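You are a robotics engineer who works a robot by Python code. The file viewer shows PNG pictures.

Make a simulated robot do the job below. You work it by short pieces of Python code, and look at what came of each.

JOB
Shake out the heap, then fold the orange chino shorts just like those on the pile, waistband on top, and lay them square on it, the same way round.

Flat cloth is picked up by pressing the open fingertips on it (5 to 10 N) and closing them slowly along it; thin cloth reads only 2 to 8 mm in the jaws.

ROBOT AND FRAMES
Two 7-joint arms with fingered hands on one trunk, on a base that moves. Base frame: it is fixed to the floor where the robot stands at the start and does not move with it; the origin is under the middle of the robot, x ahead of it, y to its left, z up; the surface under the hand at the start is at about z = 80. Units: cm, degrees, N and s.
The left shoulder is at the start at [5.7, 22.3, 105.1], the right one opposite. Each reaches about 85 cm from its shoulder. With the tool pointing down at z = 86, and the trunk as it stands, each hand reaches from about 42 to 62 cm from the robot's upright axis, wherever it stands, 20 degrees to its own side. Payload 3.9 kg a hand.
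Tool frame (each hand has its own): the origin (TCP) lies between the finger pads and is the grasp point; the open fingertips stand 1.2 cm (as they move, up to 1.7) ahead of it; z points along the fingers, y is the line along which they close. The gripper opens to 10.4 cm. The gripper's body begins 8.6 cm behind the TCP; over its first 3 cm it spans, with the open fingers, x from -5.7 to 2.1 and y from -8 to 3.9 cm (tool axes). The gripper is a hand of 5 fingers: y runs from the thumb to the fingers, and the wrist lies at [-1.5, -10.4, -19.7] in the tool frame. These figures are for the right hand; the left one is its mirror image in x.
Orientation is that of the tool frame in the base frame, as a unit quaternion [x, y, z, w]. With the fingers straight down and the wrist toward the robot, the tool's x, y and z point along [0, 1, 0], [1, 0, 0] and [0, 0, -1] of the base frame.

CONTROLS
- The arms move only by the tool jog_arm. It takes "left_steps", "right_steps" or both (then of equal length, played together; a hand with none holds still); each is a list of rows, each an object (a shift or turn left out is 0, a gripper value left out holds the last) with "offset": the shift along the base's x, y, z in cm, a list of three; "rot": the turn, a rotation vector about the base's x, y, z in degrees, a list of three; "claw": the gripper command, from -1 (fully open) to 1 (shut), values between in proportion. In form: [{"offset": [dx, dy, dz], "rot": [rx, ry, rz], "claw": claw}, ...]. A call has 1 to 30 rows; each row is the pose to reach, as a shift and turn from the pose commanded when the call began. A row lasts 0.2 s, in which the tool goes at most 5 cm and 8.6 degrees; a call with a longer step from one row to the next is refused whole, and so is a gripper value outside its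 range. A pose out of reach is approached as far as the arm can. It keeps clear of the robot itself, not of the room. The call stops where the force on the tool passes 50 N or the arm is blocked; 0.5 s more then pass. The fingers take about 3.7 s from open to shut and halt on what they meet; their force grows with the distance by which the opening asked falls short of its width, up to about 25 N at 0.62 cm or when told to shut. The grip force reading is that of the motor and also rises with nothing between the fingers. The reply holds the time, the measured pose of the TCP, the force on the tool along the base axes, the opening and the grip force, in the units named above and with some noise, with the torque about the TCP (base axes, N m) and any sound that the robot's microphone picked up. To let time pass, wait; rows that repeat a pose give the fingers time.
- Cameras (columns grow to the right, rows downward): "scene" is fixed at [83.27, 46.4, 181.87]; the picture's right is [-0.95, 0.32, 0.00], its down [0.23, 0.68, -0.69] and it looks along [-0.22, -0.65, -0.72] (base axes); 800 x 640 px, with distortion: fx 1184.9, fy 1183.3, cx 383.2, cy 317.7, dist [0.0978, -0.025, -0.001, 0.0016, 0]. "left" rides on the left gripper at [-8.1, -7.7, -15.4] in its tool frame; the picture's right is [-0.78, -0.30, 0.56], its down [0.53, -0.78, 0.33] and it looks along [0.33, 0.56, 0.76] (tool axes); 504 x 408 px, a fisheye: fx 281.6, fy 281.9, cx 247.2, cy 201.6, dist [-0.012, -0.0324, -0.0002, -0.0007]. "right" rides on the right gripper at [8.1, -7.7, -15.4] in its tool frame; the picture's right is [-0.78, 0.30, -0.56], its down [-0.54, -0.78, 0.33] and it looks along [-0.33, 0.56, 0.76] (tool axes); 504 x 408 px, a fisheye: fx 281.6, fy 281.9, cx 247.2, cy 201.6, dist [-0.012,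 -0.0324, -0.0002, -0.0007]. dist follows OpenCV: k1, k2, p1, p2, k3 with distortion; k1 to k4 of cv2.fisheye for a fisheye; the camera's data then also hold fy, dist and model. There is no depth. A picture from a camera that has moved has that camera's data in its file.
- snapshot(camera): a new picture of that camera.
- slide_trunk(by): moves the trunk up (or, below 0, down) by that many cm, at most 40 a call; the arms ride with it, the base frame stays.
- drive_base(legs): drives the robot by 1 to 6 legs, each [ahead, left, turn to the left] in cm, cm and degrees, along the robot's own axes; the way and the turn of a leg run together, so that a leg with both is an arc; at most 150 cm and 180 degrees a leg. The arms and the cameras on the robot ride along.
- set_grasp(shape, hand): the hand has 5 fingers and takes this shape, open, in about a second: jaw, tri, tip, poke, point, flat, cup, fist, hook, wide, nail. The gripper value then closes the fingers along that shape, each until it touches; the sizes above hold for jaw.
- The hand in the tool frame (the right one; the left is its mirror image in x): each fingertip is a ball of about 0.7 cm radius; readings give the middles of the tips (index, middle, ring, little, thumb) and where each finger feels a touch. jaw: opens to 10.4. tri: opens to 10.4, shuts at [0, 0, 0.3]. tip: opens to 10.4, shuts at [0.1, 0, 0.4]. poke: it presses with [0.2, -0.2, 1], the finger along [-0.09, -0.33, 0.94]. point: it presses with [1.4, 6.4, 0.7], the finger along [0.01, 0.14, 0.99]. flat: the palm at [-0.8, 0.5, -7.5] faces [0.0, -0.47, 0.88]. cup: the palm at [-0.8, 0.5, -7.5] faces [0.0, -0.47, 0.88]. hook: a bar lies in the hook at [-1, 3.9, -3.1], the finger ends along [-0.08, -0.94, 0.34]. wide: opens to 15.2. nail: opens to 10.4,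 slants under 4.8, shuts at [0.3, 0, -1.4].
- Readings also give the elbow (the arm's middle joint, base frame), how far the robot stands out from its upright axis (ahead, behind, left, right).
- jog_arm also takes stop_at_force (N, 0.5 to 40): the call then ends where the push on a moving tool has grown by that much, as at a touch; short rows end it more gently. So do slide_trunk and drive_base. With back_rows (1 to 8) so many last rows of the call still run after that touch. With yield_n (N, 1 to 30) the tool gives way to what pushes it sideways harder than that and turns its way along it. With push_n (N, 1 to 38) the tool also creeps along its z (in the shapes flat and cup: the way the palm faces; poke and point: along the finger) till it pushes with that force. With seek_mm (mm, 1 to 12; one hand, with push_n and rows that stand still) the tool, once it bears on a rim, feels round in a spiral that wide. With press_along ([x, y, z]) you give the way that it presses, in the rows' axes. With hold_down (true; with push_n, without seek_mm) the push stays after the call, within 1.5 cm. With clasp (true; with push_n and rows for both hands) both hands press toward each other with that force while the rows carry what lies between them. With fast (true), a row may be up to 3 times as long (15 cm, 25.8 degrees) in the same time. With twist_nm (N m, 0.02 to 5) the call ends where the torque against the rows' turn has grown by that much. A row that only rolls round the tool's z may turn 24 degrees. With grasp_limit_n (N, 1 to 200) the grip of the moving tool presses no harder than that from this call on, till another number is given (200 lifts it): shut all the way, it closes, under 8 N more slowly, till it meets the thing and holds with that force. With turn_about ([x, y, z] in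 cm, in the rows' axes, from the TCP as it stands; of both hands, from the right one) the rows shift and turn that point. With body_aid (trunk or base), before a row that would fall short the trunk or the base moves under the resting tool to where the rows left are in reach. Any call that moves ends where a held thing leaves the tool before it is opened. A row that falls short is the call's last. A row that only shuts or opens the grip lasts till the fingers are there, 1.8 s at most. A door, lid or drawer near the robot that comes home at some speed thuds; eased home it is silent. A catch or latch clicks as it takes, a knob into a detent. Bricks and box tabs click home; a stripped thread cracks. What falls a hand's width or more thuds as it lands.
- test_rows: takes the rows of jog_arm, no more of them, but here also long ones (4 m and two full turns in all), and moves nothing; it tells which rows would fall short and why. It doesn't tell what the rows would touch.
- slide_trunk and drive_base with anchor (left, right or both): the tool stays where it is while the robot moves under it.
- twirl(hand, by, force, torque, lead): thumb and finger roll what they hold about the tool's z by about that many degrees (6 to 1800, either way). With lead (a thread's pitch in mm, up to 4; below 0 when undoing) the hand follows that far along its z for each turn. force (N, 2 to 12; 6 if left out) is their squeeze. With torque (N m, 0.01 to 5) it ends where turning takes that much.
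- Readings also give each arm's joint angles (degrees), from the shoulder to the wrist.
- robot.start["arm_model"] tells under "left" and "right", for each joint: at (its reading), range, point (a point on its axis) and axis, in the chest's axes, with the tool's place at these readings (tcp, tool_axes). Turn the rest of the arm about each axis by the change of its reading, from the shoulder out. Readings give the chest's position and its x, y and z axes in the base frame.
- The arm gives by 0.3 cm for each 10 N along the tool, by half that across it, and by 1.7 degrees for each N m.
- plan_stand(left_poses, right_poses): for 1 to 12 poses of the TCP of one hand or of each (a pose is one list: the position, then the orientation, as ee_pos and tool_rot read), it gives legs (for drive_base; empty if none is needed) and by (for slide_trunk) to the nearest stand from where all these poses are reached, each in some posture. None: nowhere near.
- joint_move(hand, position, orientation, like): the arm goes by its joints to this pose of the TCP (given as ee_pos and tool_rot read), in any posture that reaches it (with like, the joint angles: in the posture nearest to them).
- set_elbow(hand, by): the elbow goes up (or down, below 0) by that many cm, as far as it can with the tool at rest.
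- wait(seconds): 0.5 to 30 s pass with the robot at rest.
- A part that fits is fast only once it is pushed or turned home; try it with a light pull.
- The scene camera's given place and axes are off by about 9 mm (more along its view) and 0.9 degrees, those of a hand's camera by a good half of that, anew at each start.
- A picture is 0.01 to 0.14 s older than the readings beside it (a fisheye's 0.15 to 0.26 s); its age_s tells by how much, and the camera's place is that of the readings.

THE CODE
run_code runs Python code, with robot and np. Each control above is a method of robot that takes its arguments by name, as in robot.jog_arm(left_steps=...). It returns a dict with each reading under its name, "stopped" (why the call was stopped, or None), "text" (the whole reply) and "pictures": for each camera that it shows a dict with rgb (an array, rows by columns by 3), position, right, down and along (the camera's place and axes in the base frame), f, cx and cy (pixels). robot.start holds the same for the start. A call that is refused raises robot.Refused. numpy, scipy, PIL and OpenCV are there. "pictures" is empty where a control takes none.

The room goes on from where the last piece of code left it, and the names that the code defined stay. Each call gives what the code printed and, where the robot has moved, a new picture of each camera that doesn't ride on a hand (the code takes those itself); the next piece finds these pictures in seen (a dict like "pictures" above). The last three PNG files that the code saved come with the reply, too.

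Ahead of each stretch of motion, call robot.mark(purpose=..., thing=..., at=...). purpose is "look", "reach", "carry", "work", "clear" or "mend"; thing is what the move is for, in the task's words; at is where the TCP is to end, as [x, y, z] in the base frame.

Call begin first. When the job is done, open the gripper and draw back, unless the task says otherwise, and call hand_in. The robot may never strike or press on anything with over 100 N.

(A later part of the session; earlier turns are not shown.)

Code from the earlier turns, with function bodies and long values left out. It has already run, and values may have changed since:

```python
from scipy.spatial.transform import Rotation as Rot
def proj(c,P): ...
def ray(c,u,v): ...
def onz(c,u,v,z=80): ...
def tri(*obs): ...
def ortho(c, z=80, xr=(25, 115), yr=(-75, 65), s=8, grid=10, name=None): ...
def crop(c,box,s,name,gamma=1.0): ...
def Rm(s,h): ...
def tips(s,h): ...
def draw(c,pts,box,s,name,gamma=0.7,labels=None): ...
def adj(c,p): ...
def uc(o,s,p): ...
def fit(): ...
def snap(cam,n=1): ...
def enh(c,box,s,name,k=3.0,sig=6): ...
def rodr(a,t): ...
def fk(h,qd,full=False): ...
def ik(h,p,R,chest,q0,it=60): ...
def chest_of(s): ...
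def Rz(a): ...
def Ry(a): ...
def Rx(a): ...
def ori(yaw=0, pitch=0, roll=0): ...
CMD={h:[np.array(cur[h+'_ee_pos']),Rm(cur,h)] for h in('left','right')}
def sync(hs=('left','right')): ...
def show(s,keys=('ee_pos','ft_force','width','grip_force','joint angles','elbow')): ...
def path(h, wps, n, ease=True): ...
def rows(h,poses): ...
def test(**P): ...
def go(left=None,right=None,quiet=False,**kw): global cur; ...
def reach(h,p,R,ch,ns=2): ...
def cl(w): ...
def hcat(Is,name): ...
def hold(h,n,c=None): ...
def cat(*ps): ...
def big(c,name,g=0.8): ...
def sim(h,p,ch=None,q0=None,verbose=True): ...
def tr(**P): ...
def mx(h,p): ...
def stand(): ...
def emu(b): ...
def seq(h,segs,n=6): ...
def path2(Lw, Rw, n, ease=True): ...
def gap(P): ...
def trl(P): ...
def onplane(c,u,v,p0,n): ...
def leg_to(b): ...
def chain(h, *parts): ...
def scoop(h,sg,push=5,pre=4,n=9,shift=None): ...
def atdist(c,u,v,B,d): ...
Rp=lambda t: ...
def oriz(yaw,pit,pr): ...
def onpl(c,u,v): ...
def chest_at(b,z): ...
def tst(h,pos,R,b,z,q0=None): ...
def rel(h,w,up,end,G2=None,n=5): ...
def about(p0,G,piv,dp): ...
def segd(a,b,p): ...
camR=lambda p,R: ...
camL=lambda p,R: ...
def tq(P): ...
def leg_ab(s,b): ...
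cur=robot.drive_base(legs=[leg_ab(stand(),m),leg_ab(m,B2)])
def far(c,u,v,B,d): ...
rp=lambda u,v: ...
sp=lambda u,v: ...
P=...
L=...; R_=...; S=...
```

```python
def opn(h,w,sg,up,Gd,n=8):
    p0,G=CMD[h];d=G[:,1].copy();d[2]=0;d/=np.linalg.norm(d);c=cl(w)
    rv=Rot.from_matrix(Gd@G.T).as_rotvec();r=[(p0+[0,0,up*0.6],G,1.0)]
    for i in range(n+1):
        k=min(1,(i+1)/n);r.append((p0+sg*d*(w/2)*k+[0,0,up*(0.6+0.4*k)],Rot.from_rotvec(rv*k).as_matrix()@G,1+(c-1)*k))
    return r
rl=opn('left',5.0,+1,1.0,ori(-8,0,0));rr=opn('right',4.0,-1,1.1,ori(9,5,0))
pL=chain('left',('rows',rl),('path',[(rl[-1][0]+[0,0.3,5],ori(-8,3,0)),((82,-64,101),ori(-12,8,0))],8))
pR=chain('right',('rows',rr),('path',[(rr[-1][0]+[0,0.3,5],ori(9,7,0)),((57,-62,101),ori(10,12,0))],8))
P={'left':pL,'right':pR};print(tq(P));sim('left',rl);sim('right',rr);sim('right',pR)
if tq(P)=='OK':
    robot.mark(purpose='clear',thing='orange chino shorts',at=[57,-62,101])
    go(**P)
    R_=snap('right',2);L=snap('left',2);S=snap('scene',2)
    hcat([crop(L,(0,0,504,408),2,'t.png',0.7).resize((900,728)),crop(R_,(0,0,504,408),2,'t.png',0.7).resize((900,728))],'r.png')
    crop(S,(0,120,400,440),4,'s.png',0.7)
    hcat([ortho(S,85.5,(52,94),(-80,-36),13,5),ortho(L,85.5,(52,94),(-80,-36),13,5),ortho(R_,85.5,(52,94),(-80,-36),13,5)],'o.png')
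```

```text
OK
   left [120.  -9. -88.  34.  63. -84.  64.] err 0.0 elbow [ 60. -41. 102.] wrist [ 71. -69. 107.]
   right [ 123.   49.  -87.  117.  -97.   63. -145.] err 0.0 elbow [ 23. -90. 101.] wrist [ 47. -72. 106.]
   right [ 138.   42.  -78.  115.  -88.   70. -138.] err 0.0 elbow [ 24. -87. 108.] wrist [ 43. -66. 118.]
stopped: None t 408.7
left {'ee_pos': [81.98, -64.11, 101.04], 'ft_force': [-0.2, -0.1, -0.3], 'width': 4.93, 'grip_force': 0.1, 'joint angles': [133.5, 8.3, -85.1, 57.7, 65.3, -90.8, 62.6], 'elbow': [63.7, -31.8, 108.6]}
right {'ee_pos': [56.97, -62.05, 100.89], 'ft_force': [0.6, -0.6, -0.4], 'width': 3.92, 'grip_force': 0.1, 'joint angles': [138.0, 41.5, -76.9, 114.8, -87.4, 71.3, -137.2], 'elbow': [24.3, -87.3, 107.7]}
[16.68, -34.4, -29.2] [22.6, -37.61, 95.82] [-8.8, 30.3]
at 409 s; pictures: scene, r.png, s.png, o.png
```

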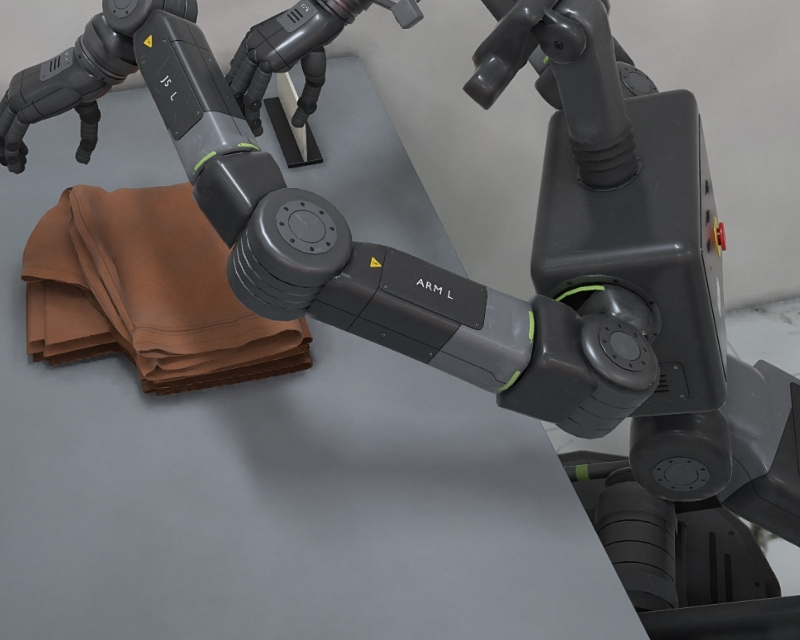

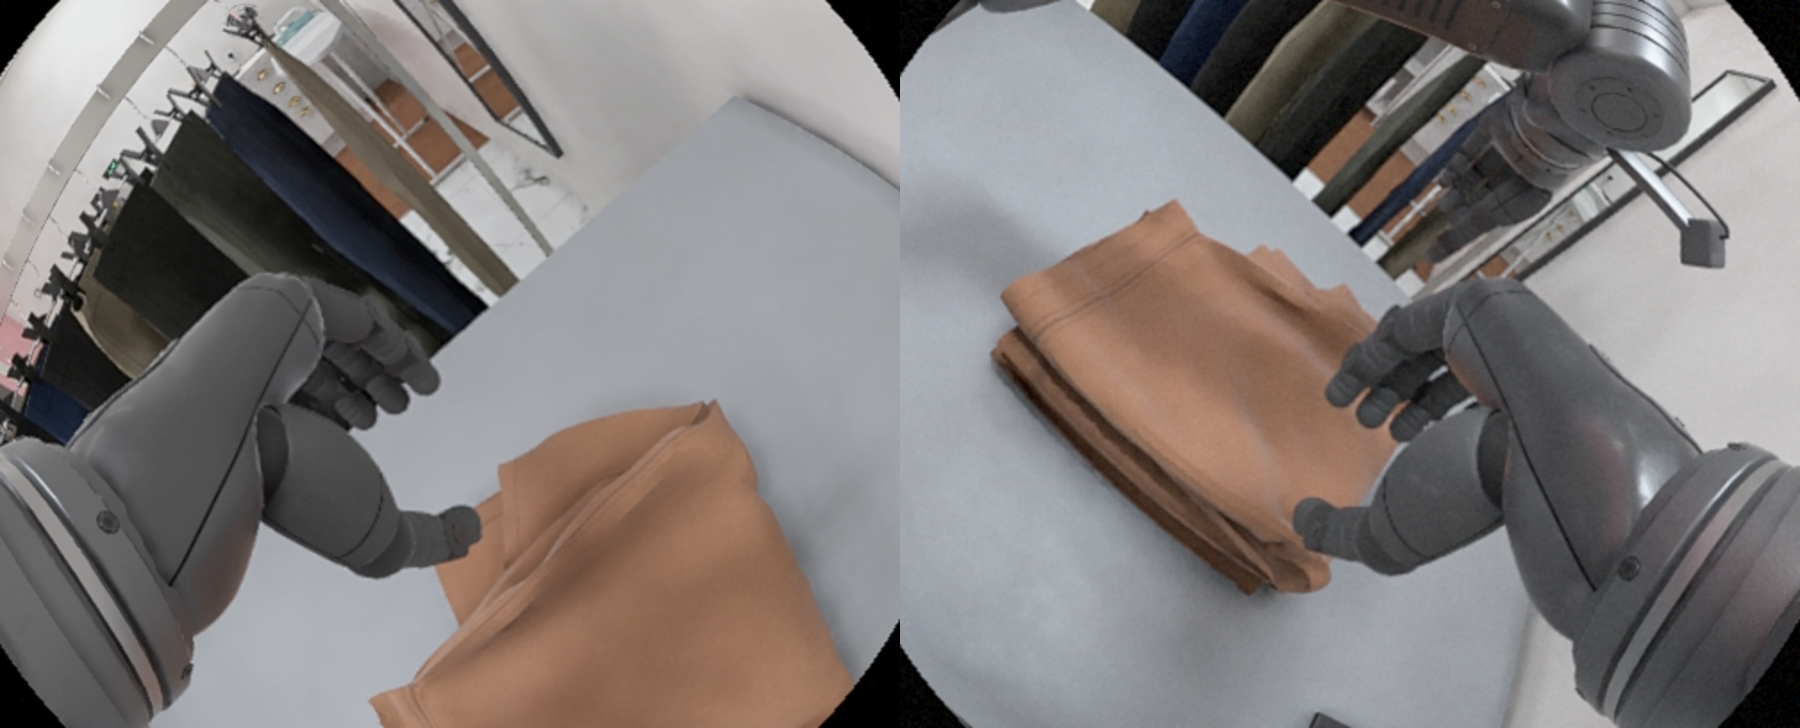

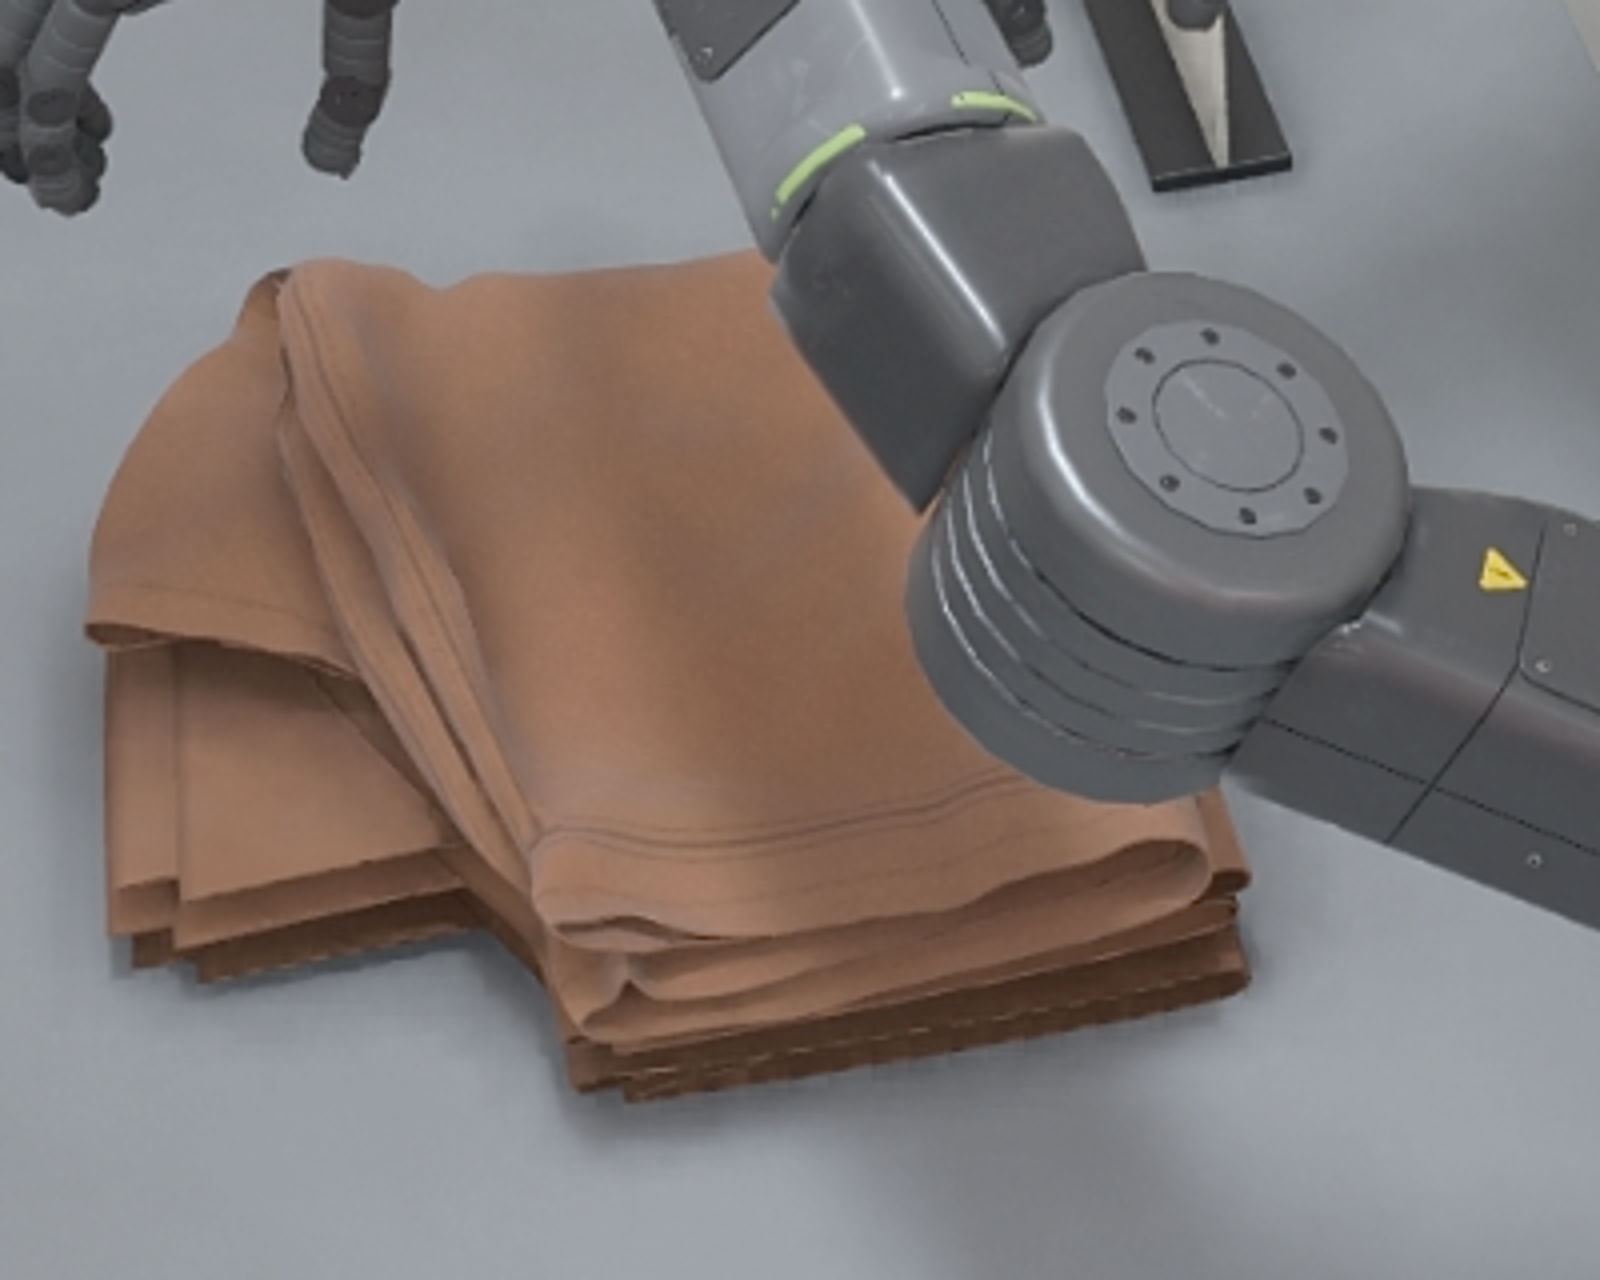

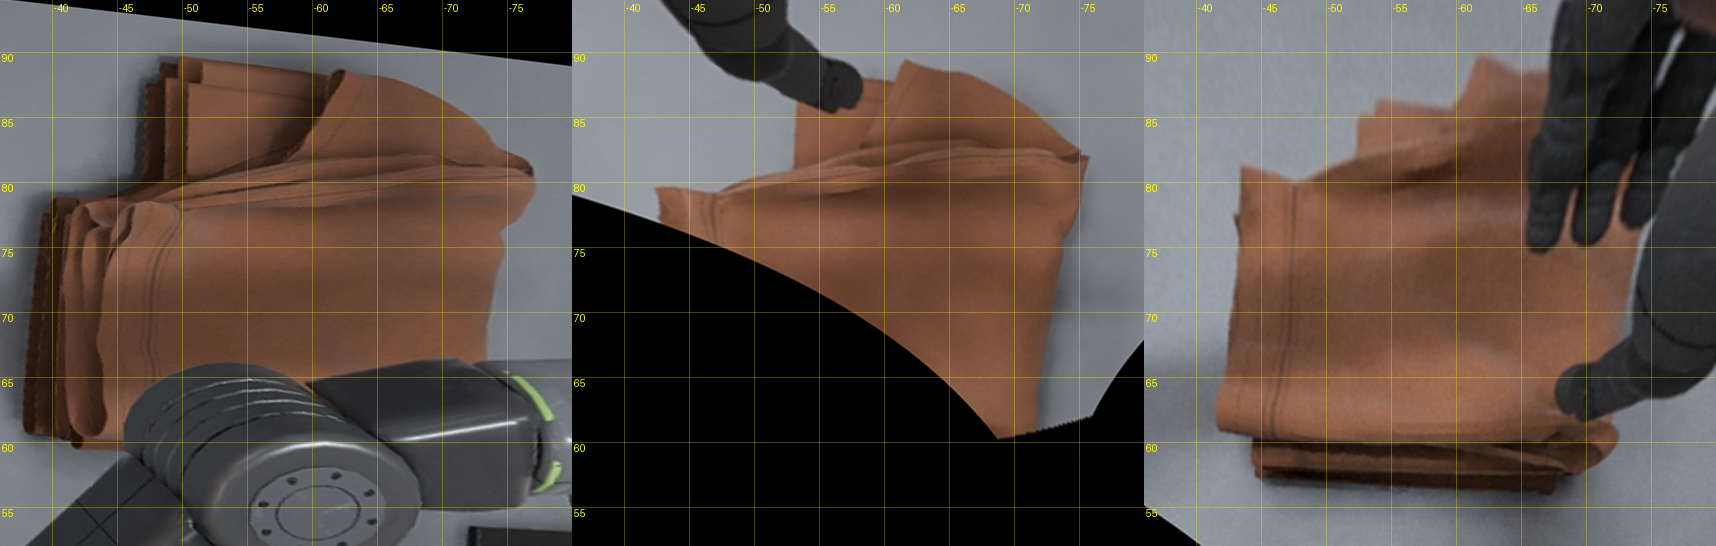

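```python
S=snap('scene',6);L=snap('left',6);R_=snap('right',6)
crop(S,(10,170,150,370),7,'s.png',0.6)
hcat([crop(L,(230,210,440,408),4,'t.png',0.7),crop(R_,(170,120,290,220),7,'t.png',0.7)],'l.png')
print('hem corner',tri((S,22,277.5),(L,279.4,260.4)),tri((S,22,277.5),(L,279.4,260.4),(R_,249.5,159.5)))
print('fold far',tri((S,73,187),(L,399,225)))
print('waist far',tri((S,139,355),(L,208,391)),tri((S,139,355),(R_,153,112)))
print('waist near',tri((S,298,331),(R_,58,164)))
```

```text
hem corner (array([ 88.73, -61.83,  86.02]), [0.26, 0.26]) (array([ 88.73, -61.81,  86.07]), [0.28, 0.24, 0.05])
fold far (array([ 80.76, -75.07,  87.22]), [0.46, 0.46])
waist far (array([ 78.64, -44.31,  87.08]), [0.4, 0.4]) (array([ 78.41, -44.23,  87.3 ]), [0.24, 0.24])
waist near (array([ 60.78, -42.39,  86.66]), [0.14, 0.14])
at 409 s; pictures: s.png, t.png, l.png
```

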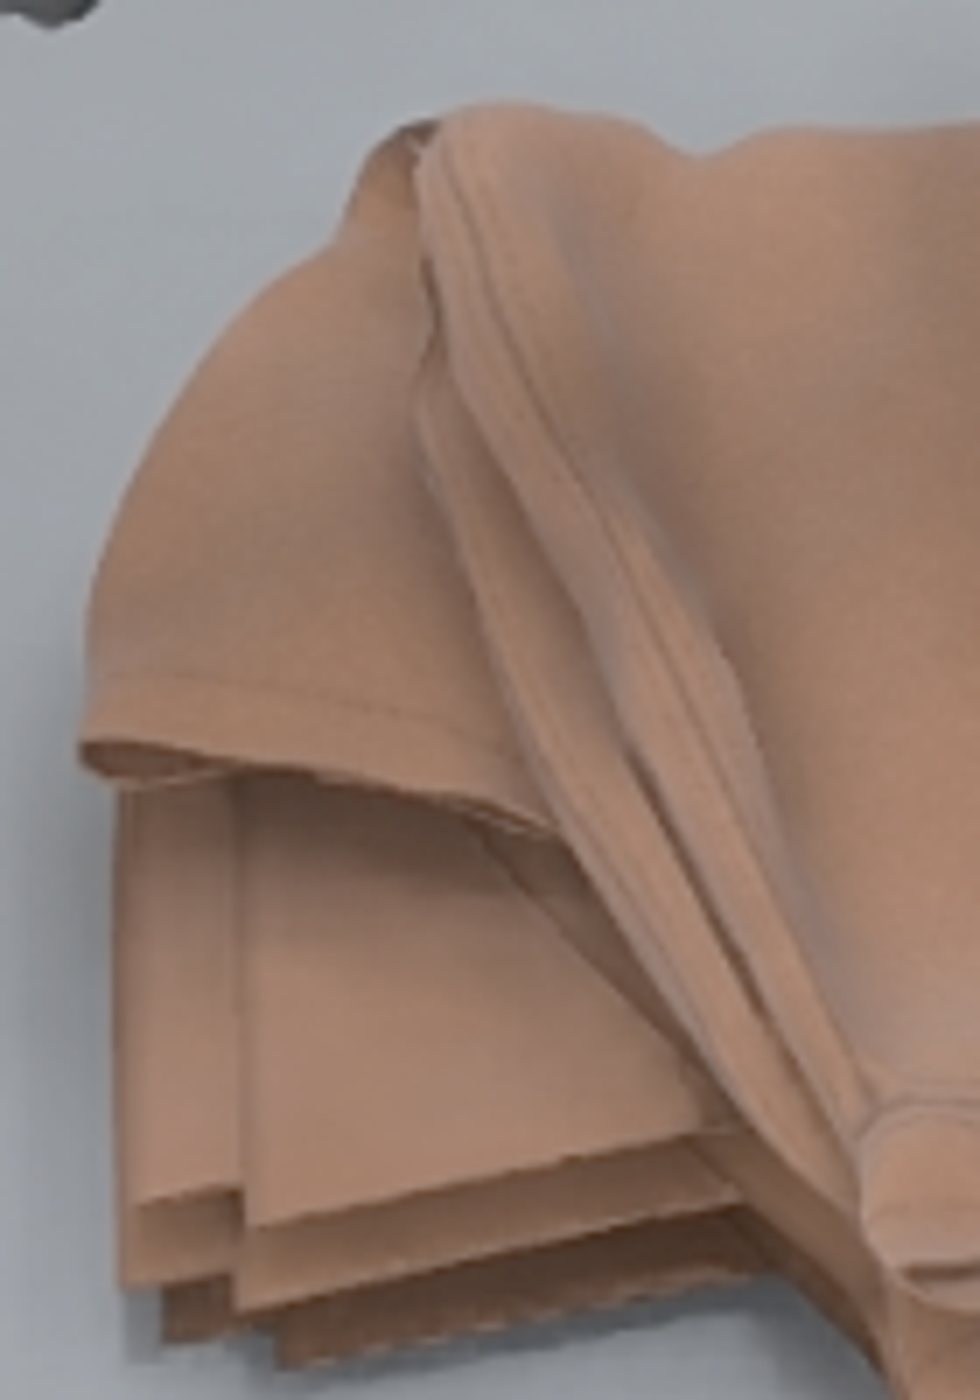

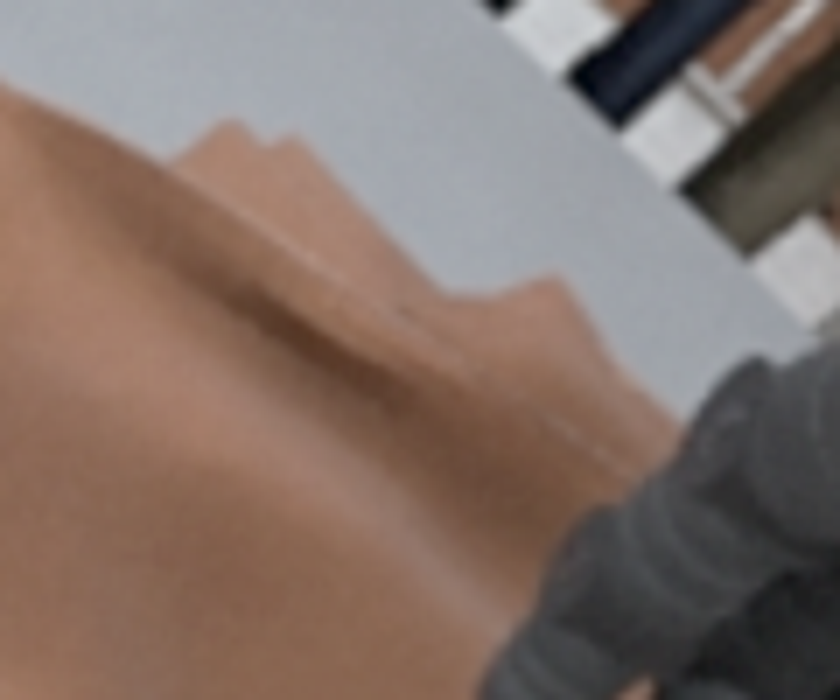

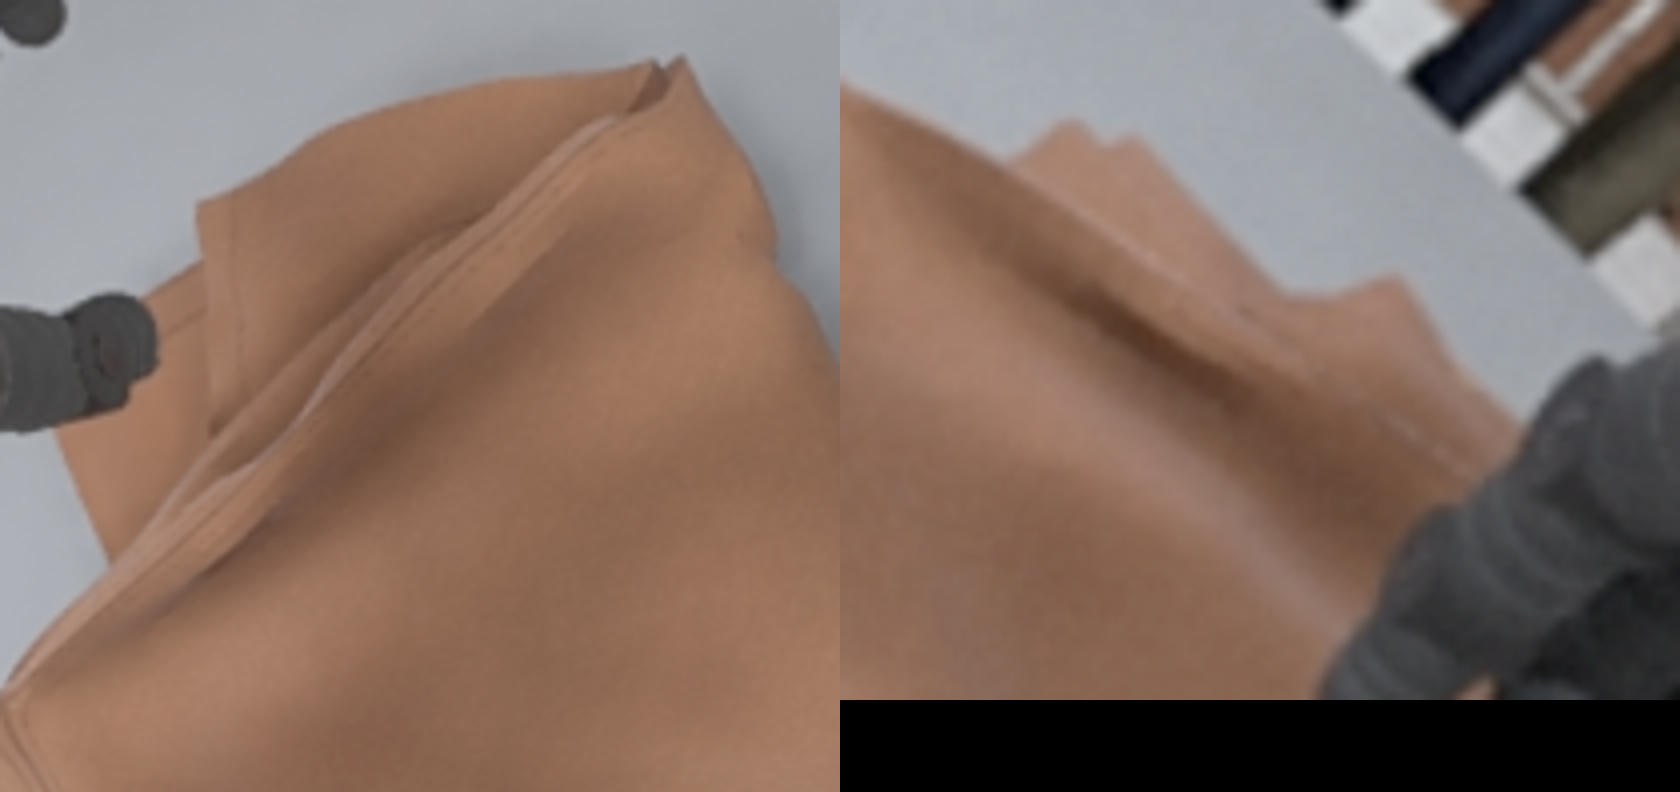

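```python
crop(R_,(40,140,270,350),5,'r.png',0.6)
for pos,o in[((91,-51,91),(-75,60,-10)),((90,-52,90),(-80,55,-15)),((88.5,-56,87.5),(-80,50,-20)),((87,-62.5,85.5),(-80,45,-20)),((87,-62.5,85.5),(-70,45,-25)),((88,-55,85.5),(-80,45,-20))]:
    G=ori(*o);p=path('left',[((87,-56,98),ori(o[0]/2,o[1]/2,o[2]/2)),(pos,G)],18)
    print(pos,o,'cam',camL(pos,G).round(1),end='');sim('left',p)
```

```text
(91, -51, 91) (-75, 60, -10) cam [ 81.2 -34.8  92.6]   left [ 78.  44. -39.  69. 141. -43. -68.] err 0.0 elbow [ 67. -11.  84.] wrist [ 90. -29.  92.]
(90, -52, 90) (-80, 55, -15) cam [ 83.  -34.6  93.4]   left [ 85.  40. -42.  58. 140. -57. -65.] err 0.0 elbow [ 68. -14.  85.] wrist [ 93. -30.  92.]
(88.5, -56, 87.5) (-80, 50, -20) cam [ 83.  -38.5  92.7]   left [ 87.  34. -44.  53. 135. -60. -61.] err 0.0 elbow [ 68. -18.  85.] wrist [ 93. -34.  91.]
(87, -62.5, 85.5) (-80, 45, -20) cam [ 81.6 -45.5  92.2]   left [ 89.  26. -48.  49. 129. -56. -57.] err 0.0 elbow [ 68. -22.  86.] wrist [ 92. -41.  91.]
(87, -62.5, 85.5) (-70, 45, -25) cam [ 80.2 -46.1  92.3]   left [ 86.  30. -48.  59. 126. -46. -49.] err 0.0 elbow [ 68. -20.  84.] wrist [ 89. -41.  90.]
(88, -55, 85.5) (-80, 45, -20) cam [ 82.6 -38.   92.2]   left [ 86.  36. -46.  56. 133. -60. -58.] err 0.0 elbow [ 68. -17.  85.] wrist [ 93. -34.  91.]
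at 409 s; pictures: r.png
```

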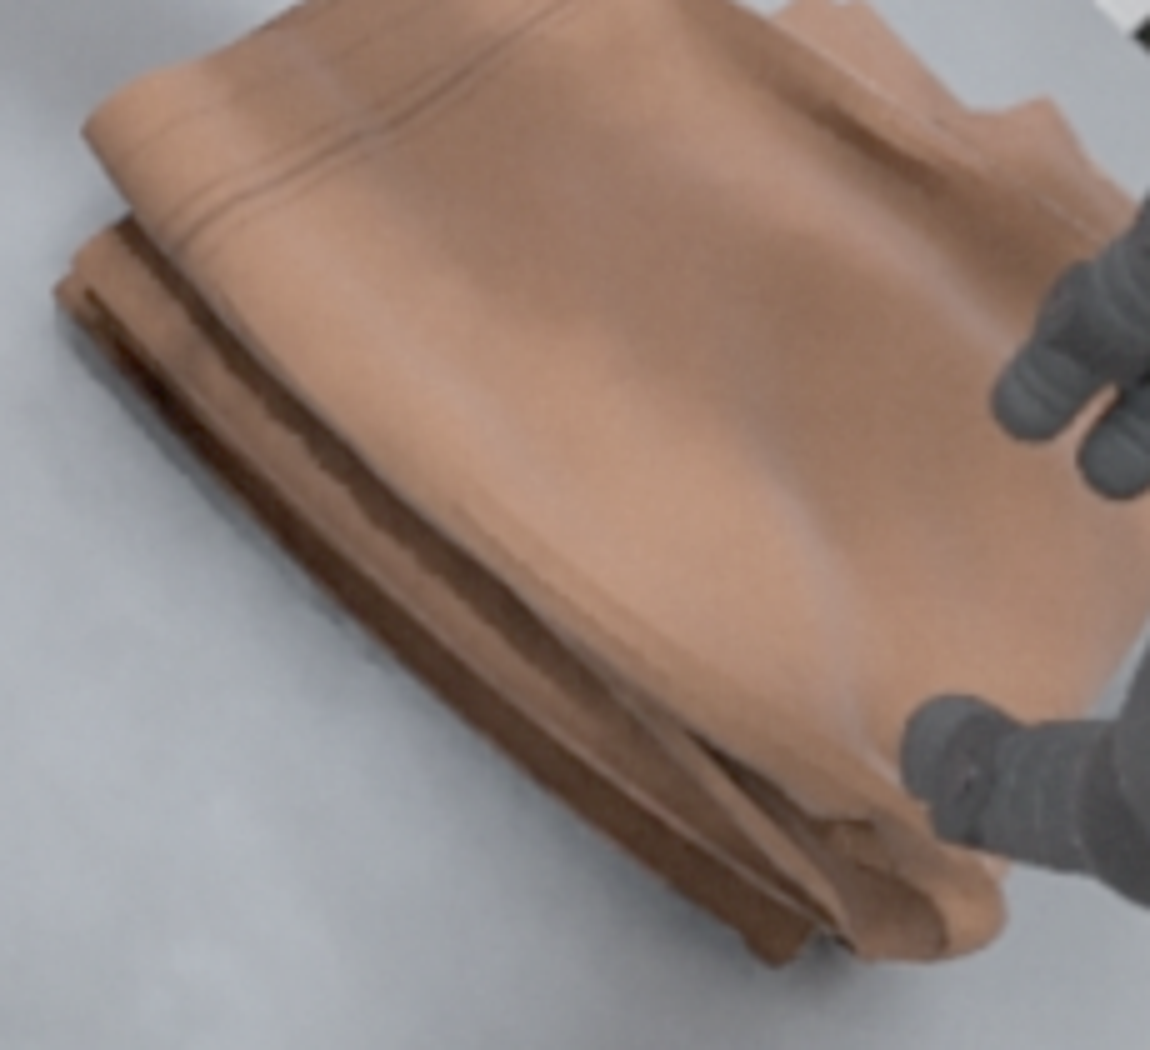

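```python
cs=snap('scene',1); cL=snap('left',1); cR=snap('right',1)
show(cur)
from PIL import Image
Image.fromarray(cs['rgb']).save('/tmp/s.png')
hcat([np.array(Image.fromarray(cL['rgb']).resize((1008,816),Image.LANCZOS)),np.array(Image.fromarray(cR['rgb']).resize((1008,816),Image.LANCZOS))],'/tmp/h.png')
import inspect
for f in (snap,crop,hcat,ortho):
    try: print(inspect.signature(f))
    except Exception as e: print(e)
```

```text
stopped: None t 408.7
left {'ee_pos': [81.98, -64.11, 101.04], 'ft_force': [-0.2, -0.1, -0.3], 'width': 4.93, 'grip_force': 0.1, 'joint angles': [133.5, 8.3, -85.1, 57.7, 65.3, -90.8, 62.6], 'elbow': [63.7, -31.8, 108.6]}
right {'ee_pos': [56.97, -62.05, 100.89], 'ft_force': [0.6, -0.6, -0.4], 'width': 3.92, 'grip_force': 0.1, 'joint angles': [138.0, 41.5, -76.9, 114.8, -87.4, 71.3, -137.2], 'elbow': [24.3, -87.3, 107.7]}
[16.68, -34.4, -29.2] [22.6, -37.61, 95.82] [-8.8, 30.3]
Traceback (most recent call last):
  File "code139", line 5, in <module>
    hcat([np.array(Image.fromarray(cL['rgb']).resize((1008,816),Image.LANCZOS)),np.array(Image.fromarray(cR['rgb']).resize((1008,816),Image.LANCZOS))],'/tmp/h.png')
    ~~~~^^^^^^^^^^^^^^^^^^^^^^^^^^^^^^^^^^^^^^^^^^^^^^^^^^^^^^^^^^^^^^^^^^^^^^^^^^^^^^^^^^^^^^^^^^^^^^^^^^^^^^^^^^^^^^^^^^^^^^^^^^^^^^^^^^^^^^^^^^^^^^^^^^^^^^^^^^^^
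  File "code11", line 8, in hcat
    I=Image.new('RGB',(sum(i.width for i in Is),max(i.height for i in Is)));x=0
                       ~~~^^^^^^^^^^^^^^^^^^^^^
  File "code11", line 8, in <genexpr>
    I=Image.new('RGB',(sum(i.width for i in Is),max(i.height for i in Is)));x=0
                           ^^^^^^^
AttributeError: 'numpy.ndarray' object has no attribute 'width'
at 409 s; pictures: s.png
```

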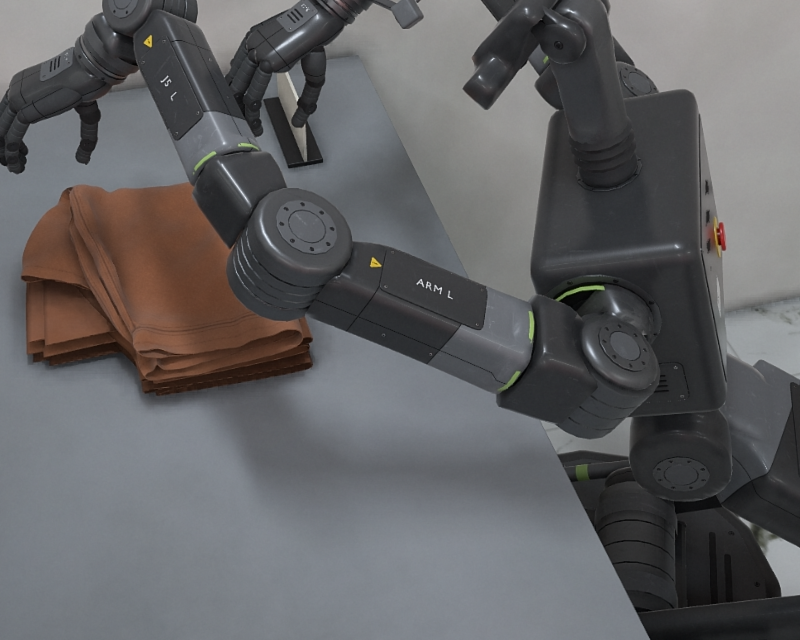

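```python
import inspect
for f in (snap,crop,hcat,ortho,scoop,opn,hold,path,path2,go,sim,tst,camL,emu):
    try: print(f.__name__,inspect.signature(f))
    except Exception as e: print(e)
cs=snap('scene',6); cL=snap('left',6); cR=snap('right',6)
Image.fromarray(cs['rgb'].astype(np.uint8)).crop((0,160,340,420)).resize((1360,1040),Image.LANCZOS).save('/tmp/s.png')
hcat([Image.fromarray(cL['rgb'].astype(np.uint8)).resize((1008,816),Image.LANCZOS),Image.fromarray(cR['rgb'].astype(np.uint8)).resize((1008,816),Image.LANCZOS)],'/tmp/h.png')
import glob; print(sorted(glob.glob('/tmp/*.png'))[:80]); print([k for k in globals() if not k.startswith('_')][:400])
```

```text
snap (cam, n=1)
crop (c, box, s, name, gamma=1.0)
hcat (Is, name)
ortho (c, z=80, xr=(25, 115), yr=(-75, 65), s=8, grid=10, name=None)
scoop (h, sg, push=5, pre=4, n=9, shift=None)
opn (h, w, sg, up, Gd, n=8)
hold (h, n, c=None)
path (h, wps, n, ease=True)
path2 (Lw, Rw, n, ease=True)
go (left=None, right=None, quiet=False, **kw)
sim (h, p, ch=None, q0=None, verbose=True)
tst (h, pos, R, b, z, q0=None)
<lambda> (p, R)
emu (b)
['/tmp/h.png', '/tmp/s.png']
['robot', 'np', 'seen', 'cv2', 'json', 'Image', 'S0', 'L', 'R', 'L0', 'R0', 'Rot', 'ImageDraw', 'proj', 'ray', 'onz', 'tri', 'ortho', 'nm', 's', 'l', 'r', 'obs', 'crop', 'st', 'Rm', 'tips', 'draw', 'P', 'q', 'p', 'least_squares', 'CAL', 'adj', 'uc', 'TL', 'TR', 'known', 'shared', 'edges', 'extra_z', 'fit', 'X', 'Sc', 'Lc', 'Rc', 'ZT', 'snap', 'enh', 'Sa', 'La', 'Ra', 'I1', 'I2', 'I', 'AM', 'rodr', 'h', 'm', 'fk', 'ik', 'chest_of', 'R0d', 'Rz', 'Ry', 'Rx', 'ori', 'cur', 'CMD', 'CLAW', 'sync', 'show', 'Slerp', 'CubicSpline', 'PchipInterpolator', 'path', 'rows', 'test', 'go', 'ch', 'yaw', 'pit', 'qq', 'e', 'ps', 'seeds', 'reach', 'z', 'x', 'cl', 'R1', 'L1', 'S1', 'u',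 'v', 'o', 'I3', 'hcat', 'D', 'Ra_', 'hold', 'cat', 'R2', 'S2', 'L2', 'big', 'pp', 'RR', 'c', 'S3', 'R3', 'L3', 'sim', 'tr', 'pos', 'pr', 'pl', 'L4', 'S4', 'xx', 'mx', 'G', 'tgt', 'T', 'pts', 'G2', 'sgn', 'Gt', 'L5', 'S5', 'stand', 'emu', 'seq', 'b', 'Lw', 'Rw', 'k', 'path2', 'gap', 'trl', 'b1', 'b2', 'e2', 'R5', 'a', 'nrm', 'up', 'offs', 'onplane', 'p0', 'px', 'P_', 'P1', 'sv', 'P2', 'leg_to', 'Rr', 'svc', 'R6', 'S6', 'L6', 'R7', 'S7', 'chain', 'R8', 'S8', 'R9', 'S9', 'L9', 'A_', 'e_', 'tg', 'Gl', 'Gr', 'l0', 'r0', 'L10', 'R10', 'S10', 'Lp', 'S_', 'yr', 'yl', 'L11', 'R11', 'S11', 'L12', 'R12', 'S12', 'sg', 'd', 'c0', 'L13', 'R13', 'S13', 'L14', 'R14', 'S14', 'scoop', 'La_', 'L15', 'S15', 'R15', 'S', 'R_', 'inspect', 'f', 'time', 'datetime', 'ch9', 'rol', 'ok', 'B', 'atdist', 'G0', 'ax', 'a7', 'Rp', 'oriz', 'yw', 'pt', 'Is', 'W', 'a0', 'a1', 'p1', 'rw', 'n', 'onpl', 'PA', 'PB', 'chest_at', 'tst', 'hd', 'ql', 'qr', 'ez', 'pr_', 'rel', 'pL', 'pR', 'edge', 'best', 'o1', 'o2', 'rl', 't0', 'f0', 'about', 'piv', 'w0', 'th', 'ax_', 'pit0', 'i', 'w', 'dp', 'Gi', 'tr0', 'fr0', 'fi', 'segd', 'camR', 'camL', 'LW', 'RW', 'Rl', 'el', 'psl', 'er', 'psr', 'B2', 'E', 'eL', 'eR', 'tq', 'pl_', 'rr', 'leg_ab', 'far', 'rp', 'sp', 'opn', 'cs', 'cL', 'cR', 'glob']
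at 409 s; pictures: s.png
```

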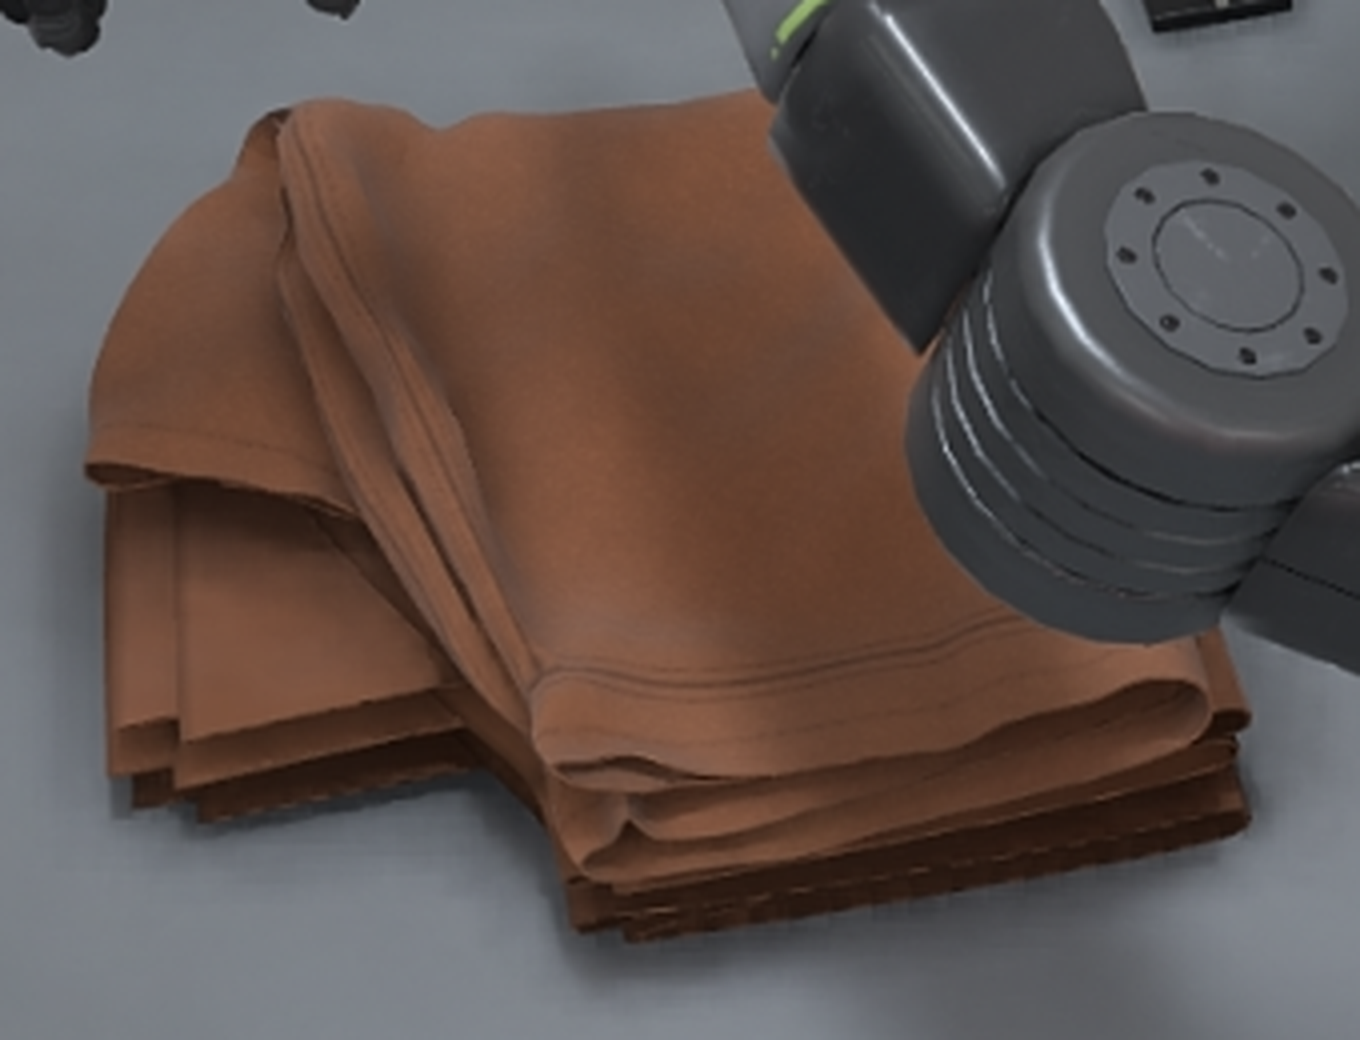

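View /tmp/h.png

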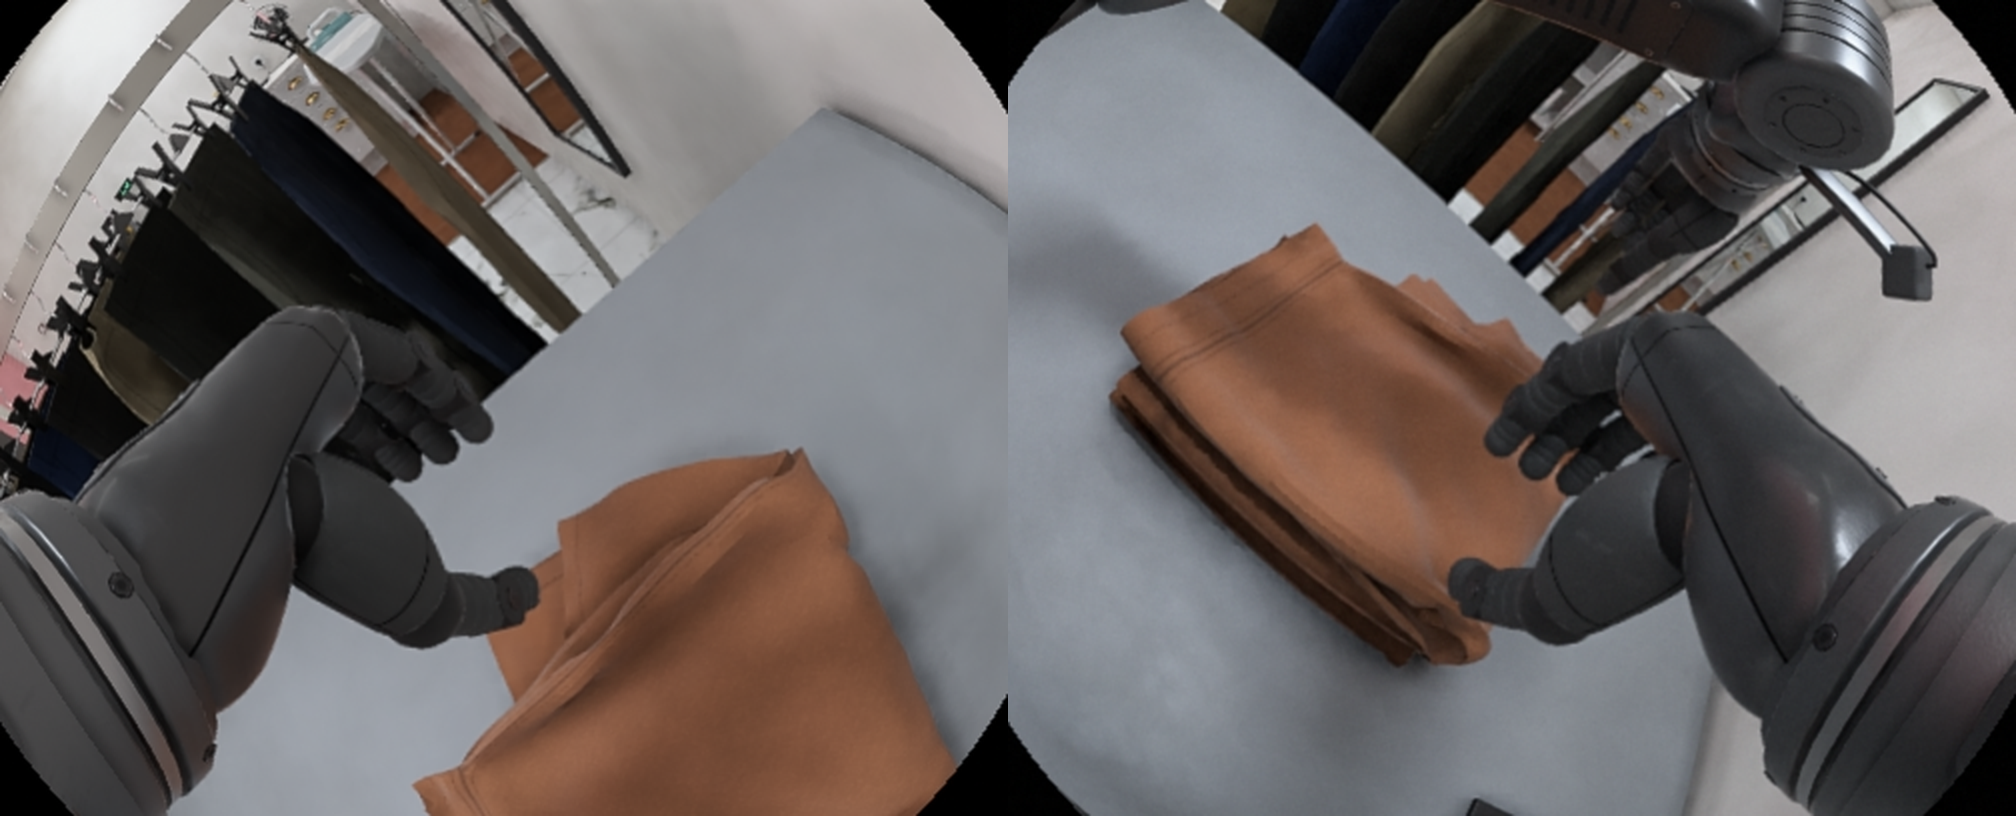

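```python
Image.fromarray(cL['rgb'].astype(np.uint8)).resize((1260,1020),Image.LANCZOS).save('a.png')
Image.fromarray(cR['rgb'].astype(np.uint8)).resize((1260,1020),Image.LANCZOS).save('b.png')
c0_=robot.start['pictures']['scene']
Image.fromarray(c0_['rgb'].astype(np.uint8)).crop((0,160,340,420)).resize((1360,1040),Image.LANCZOS).save('c.png')
```

```text
at 409 s; pictures: a.png, b.png, c.png
```

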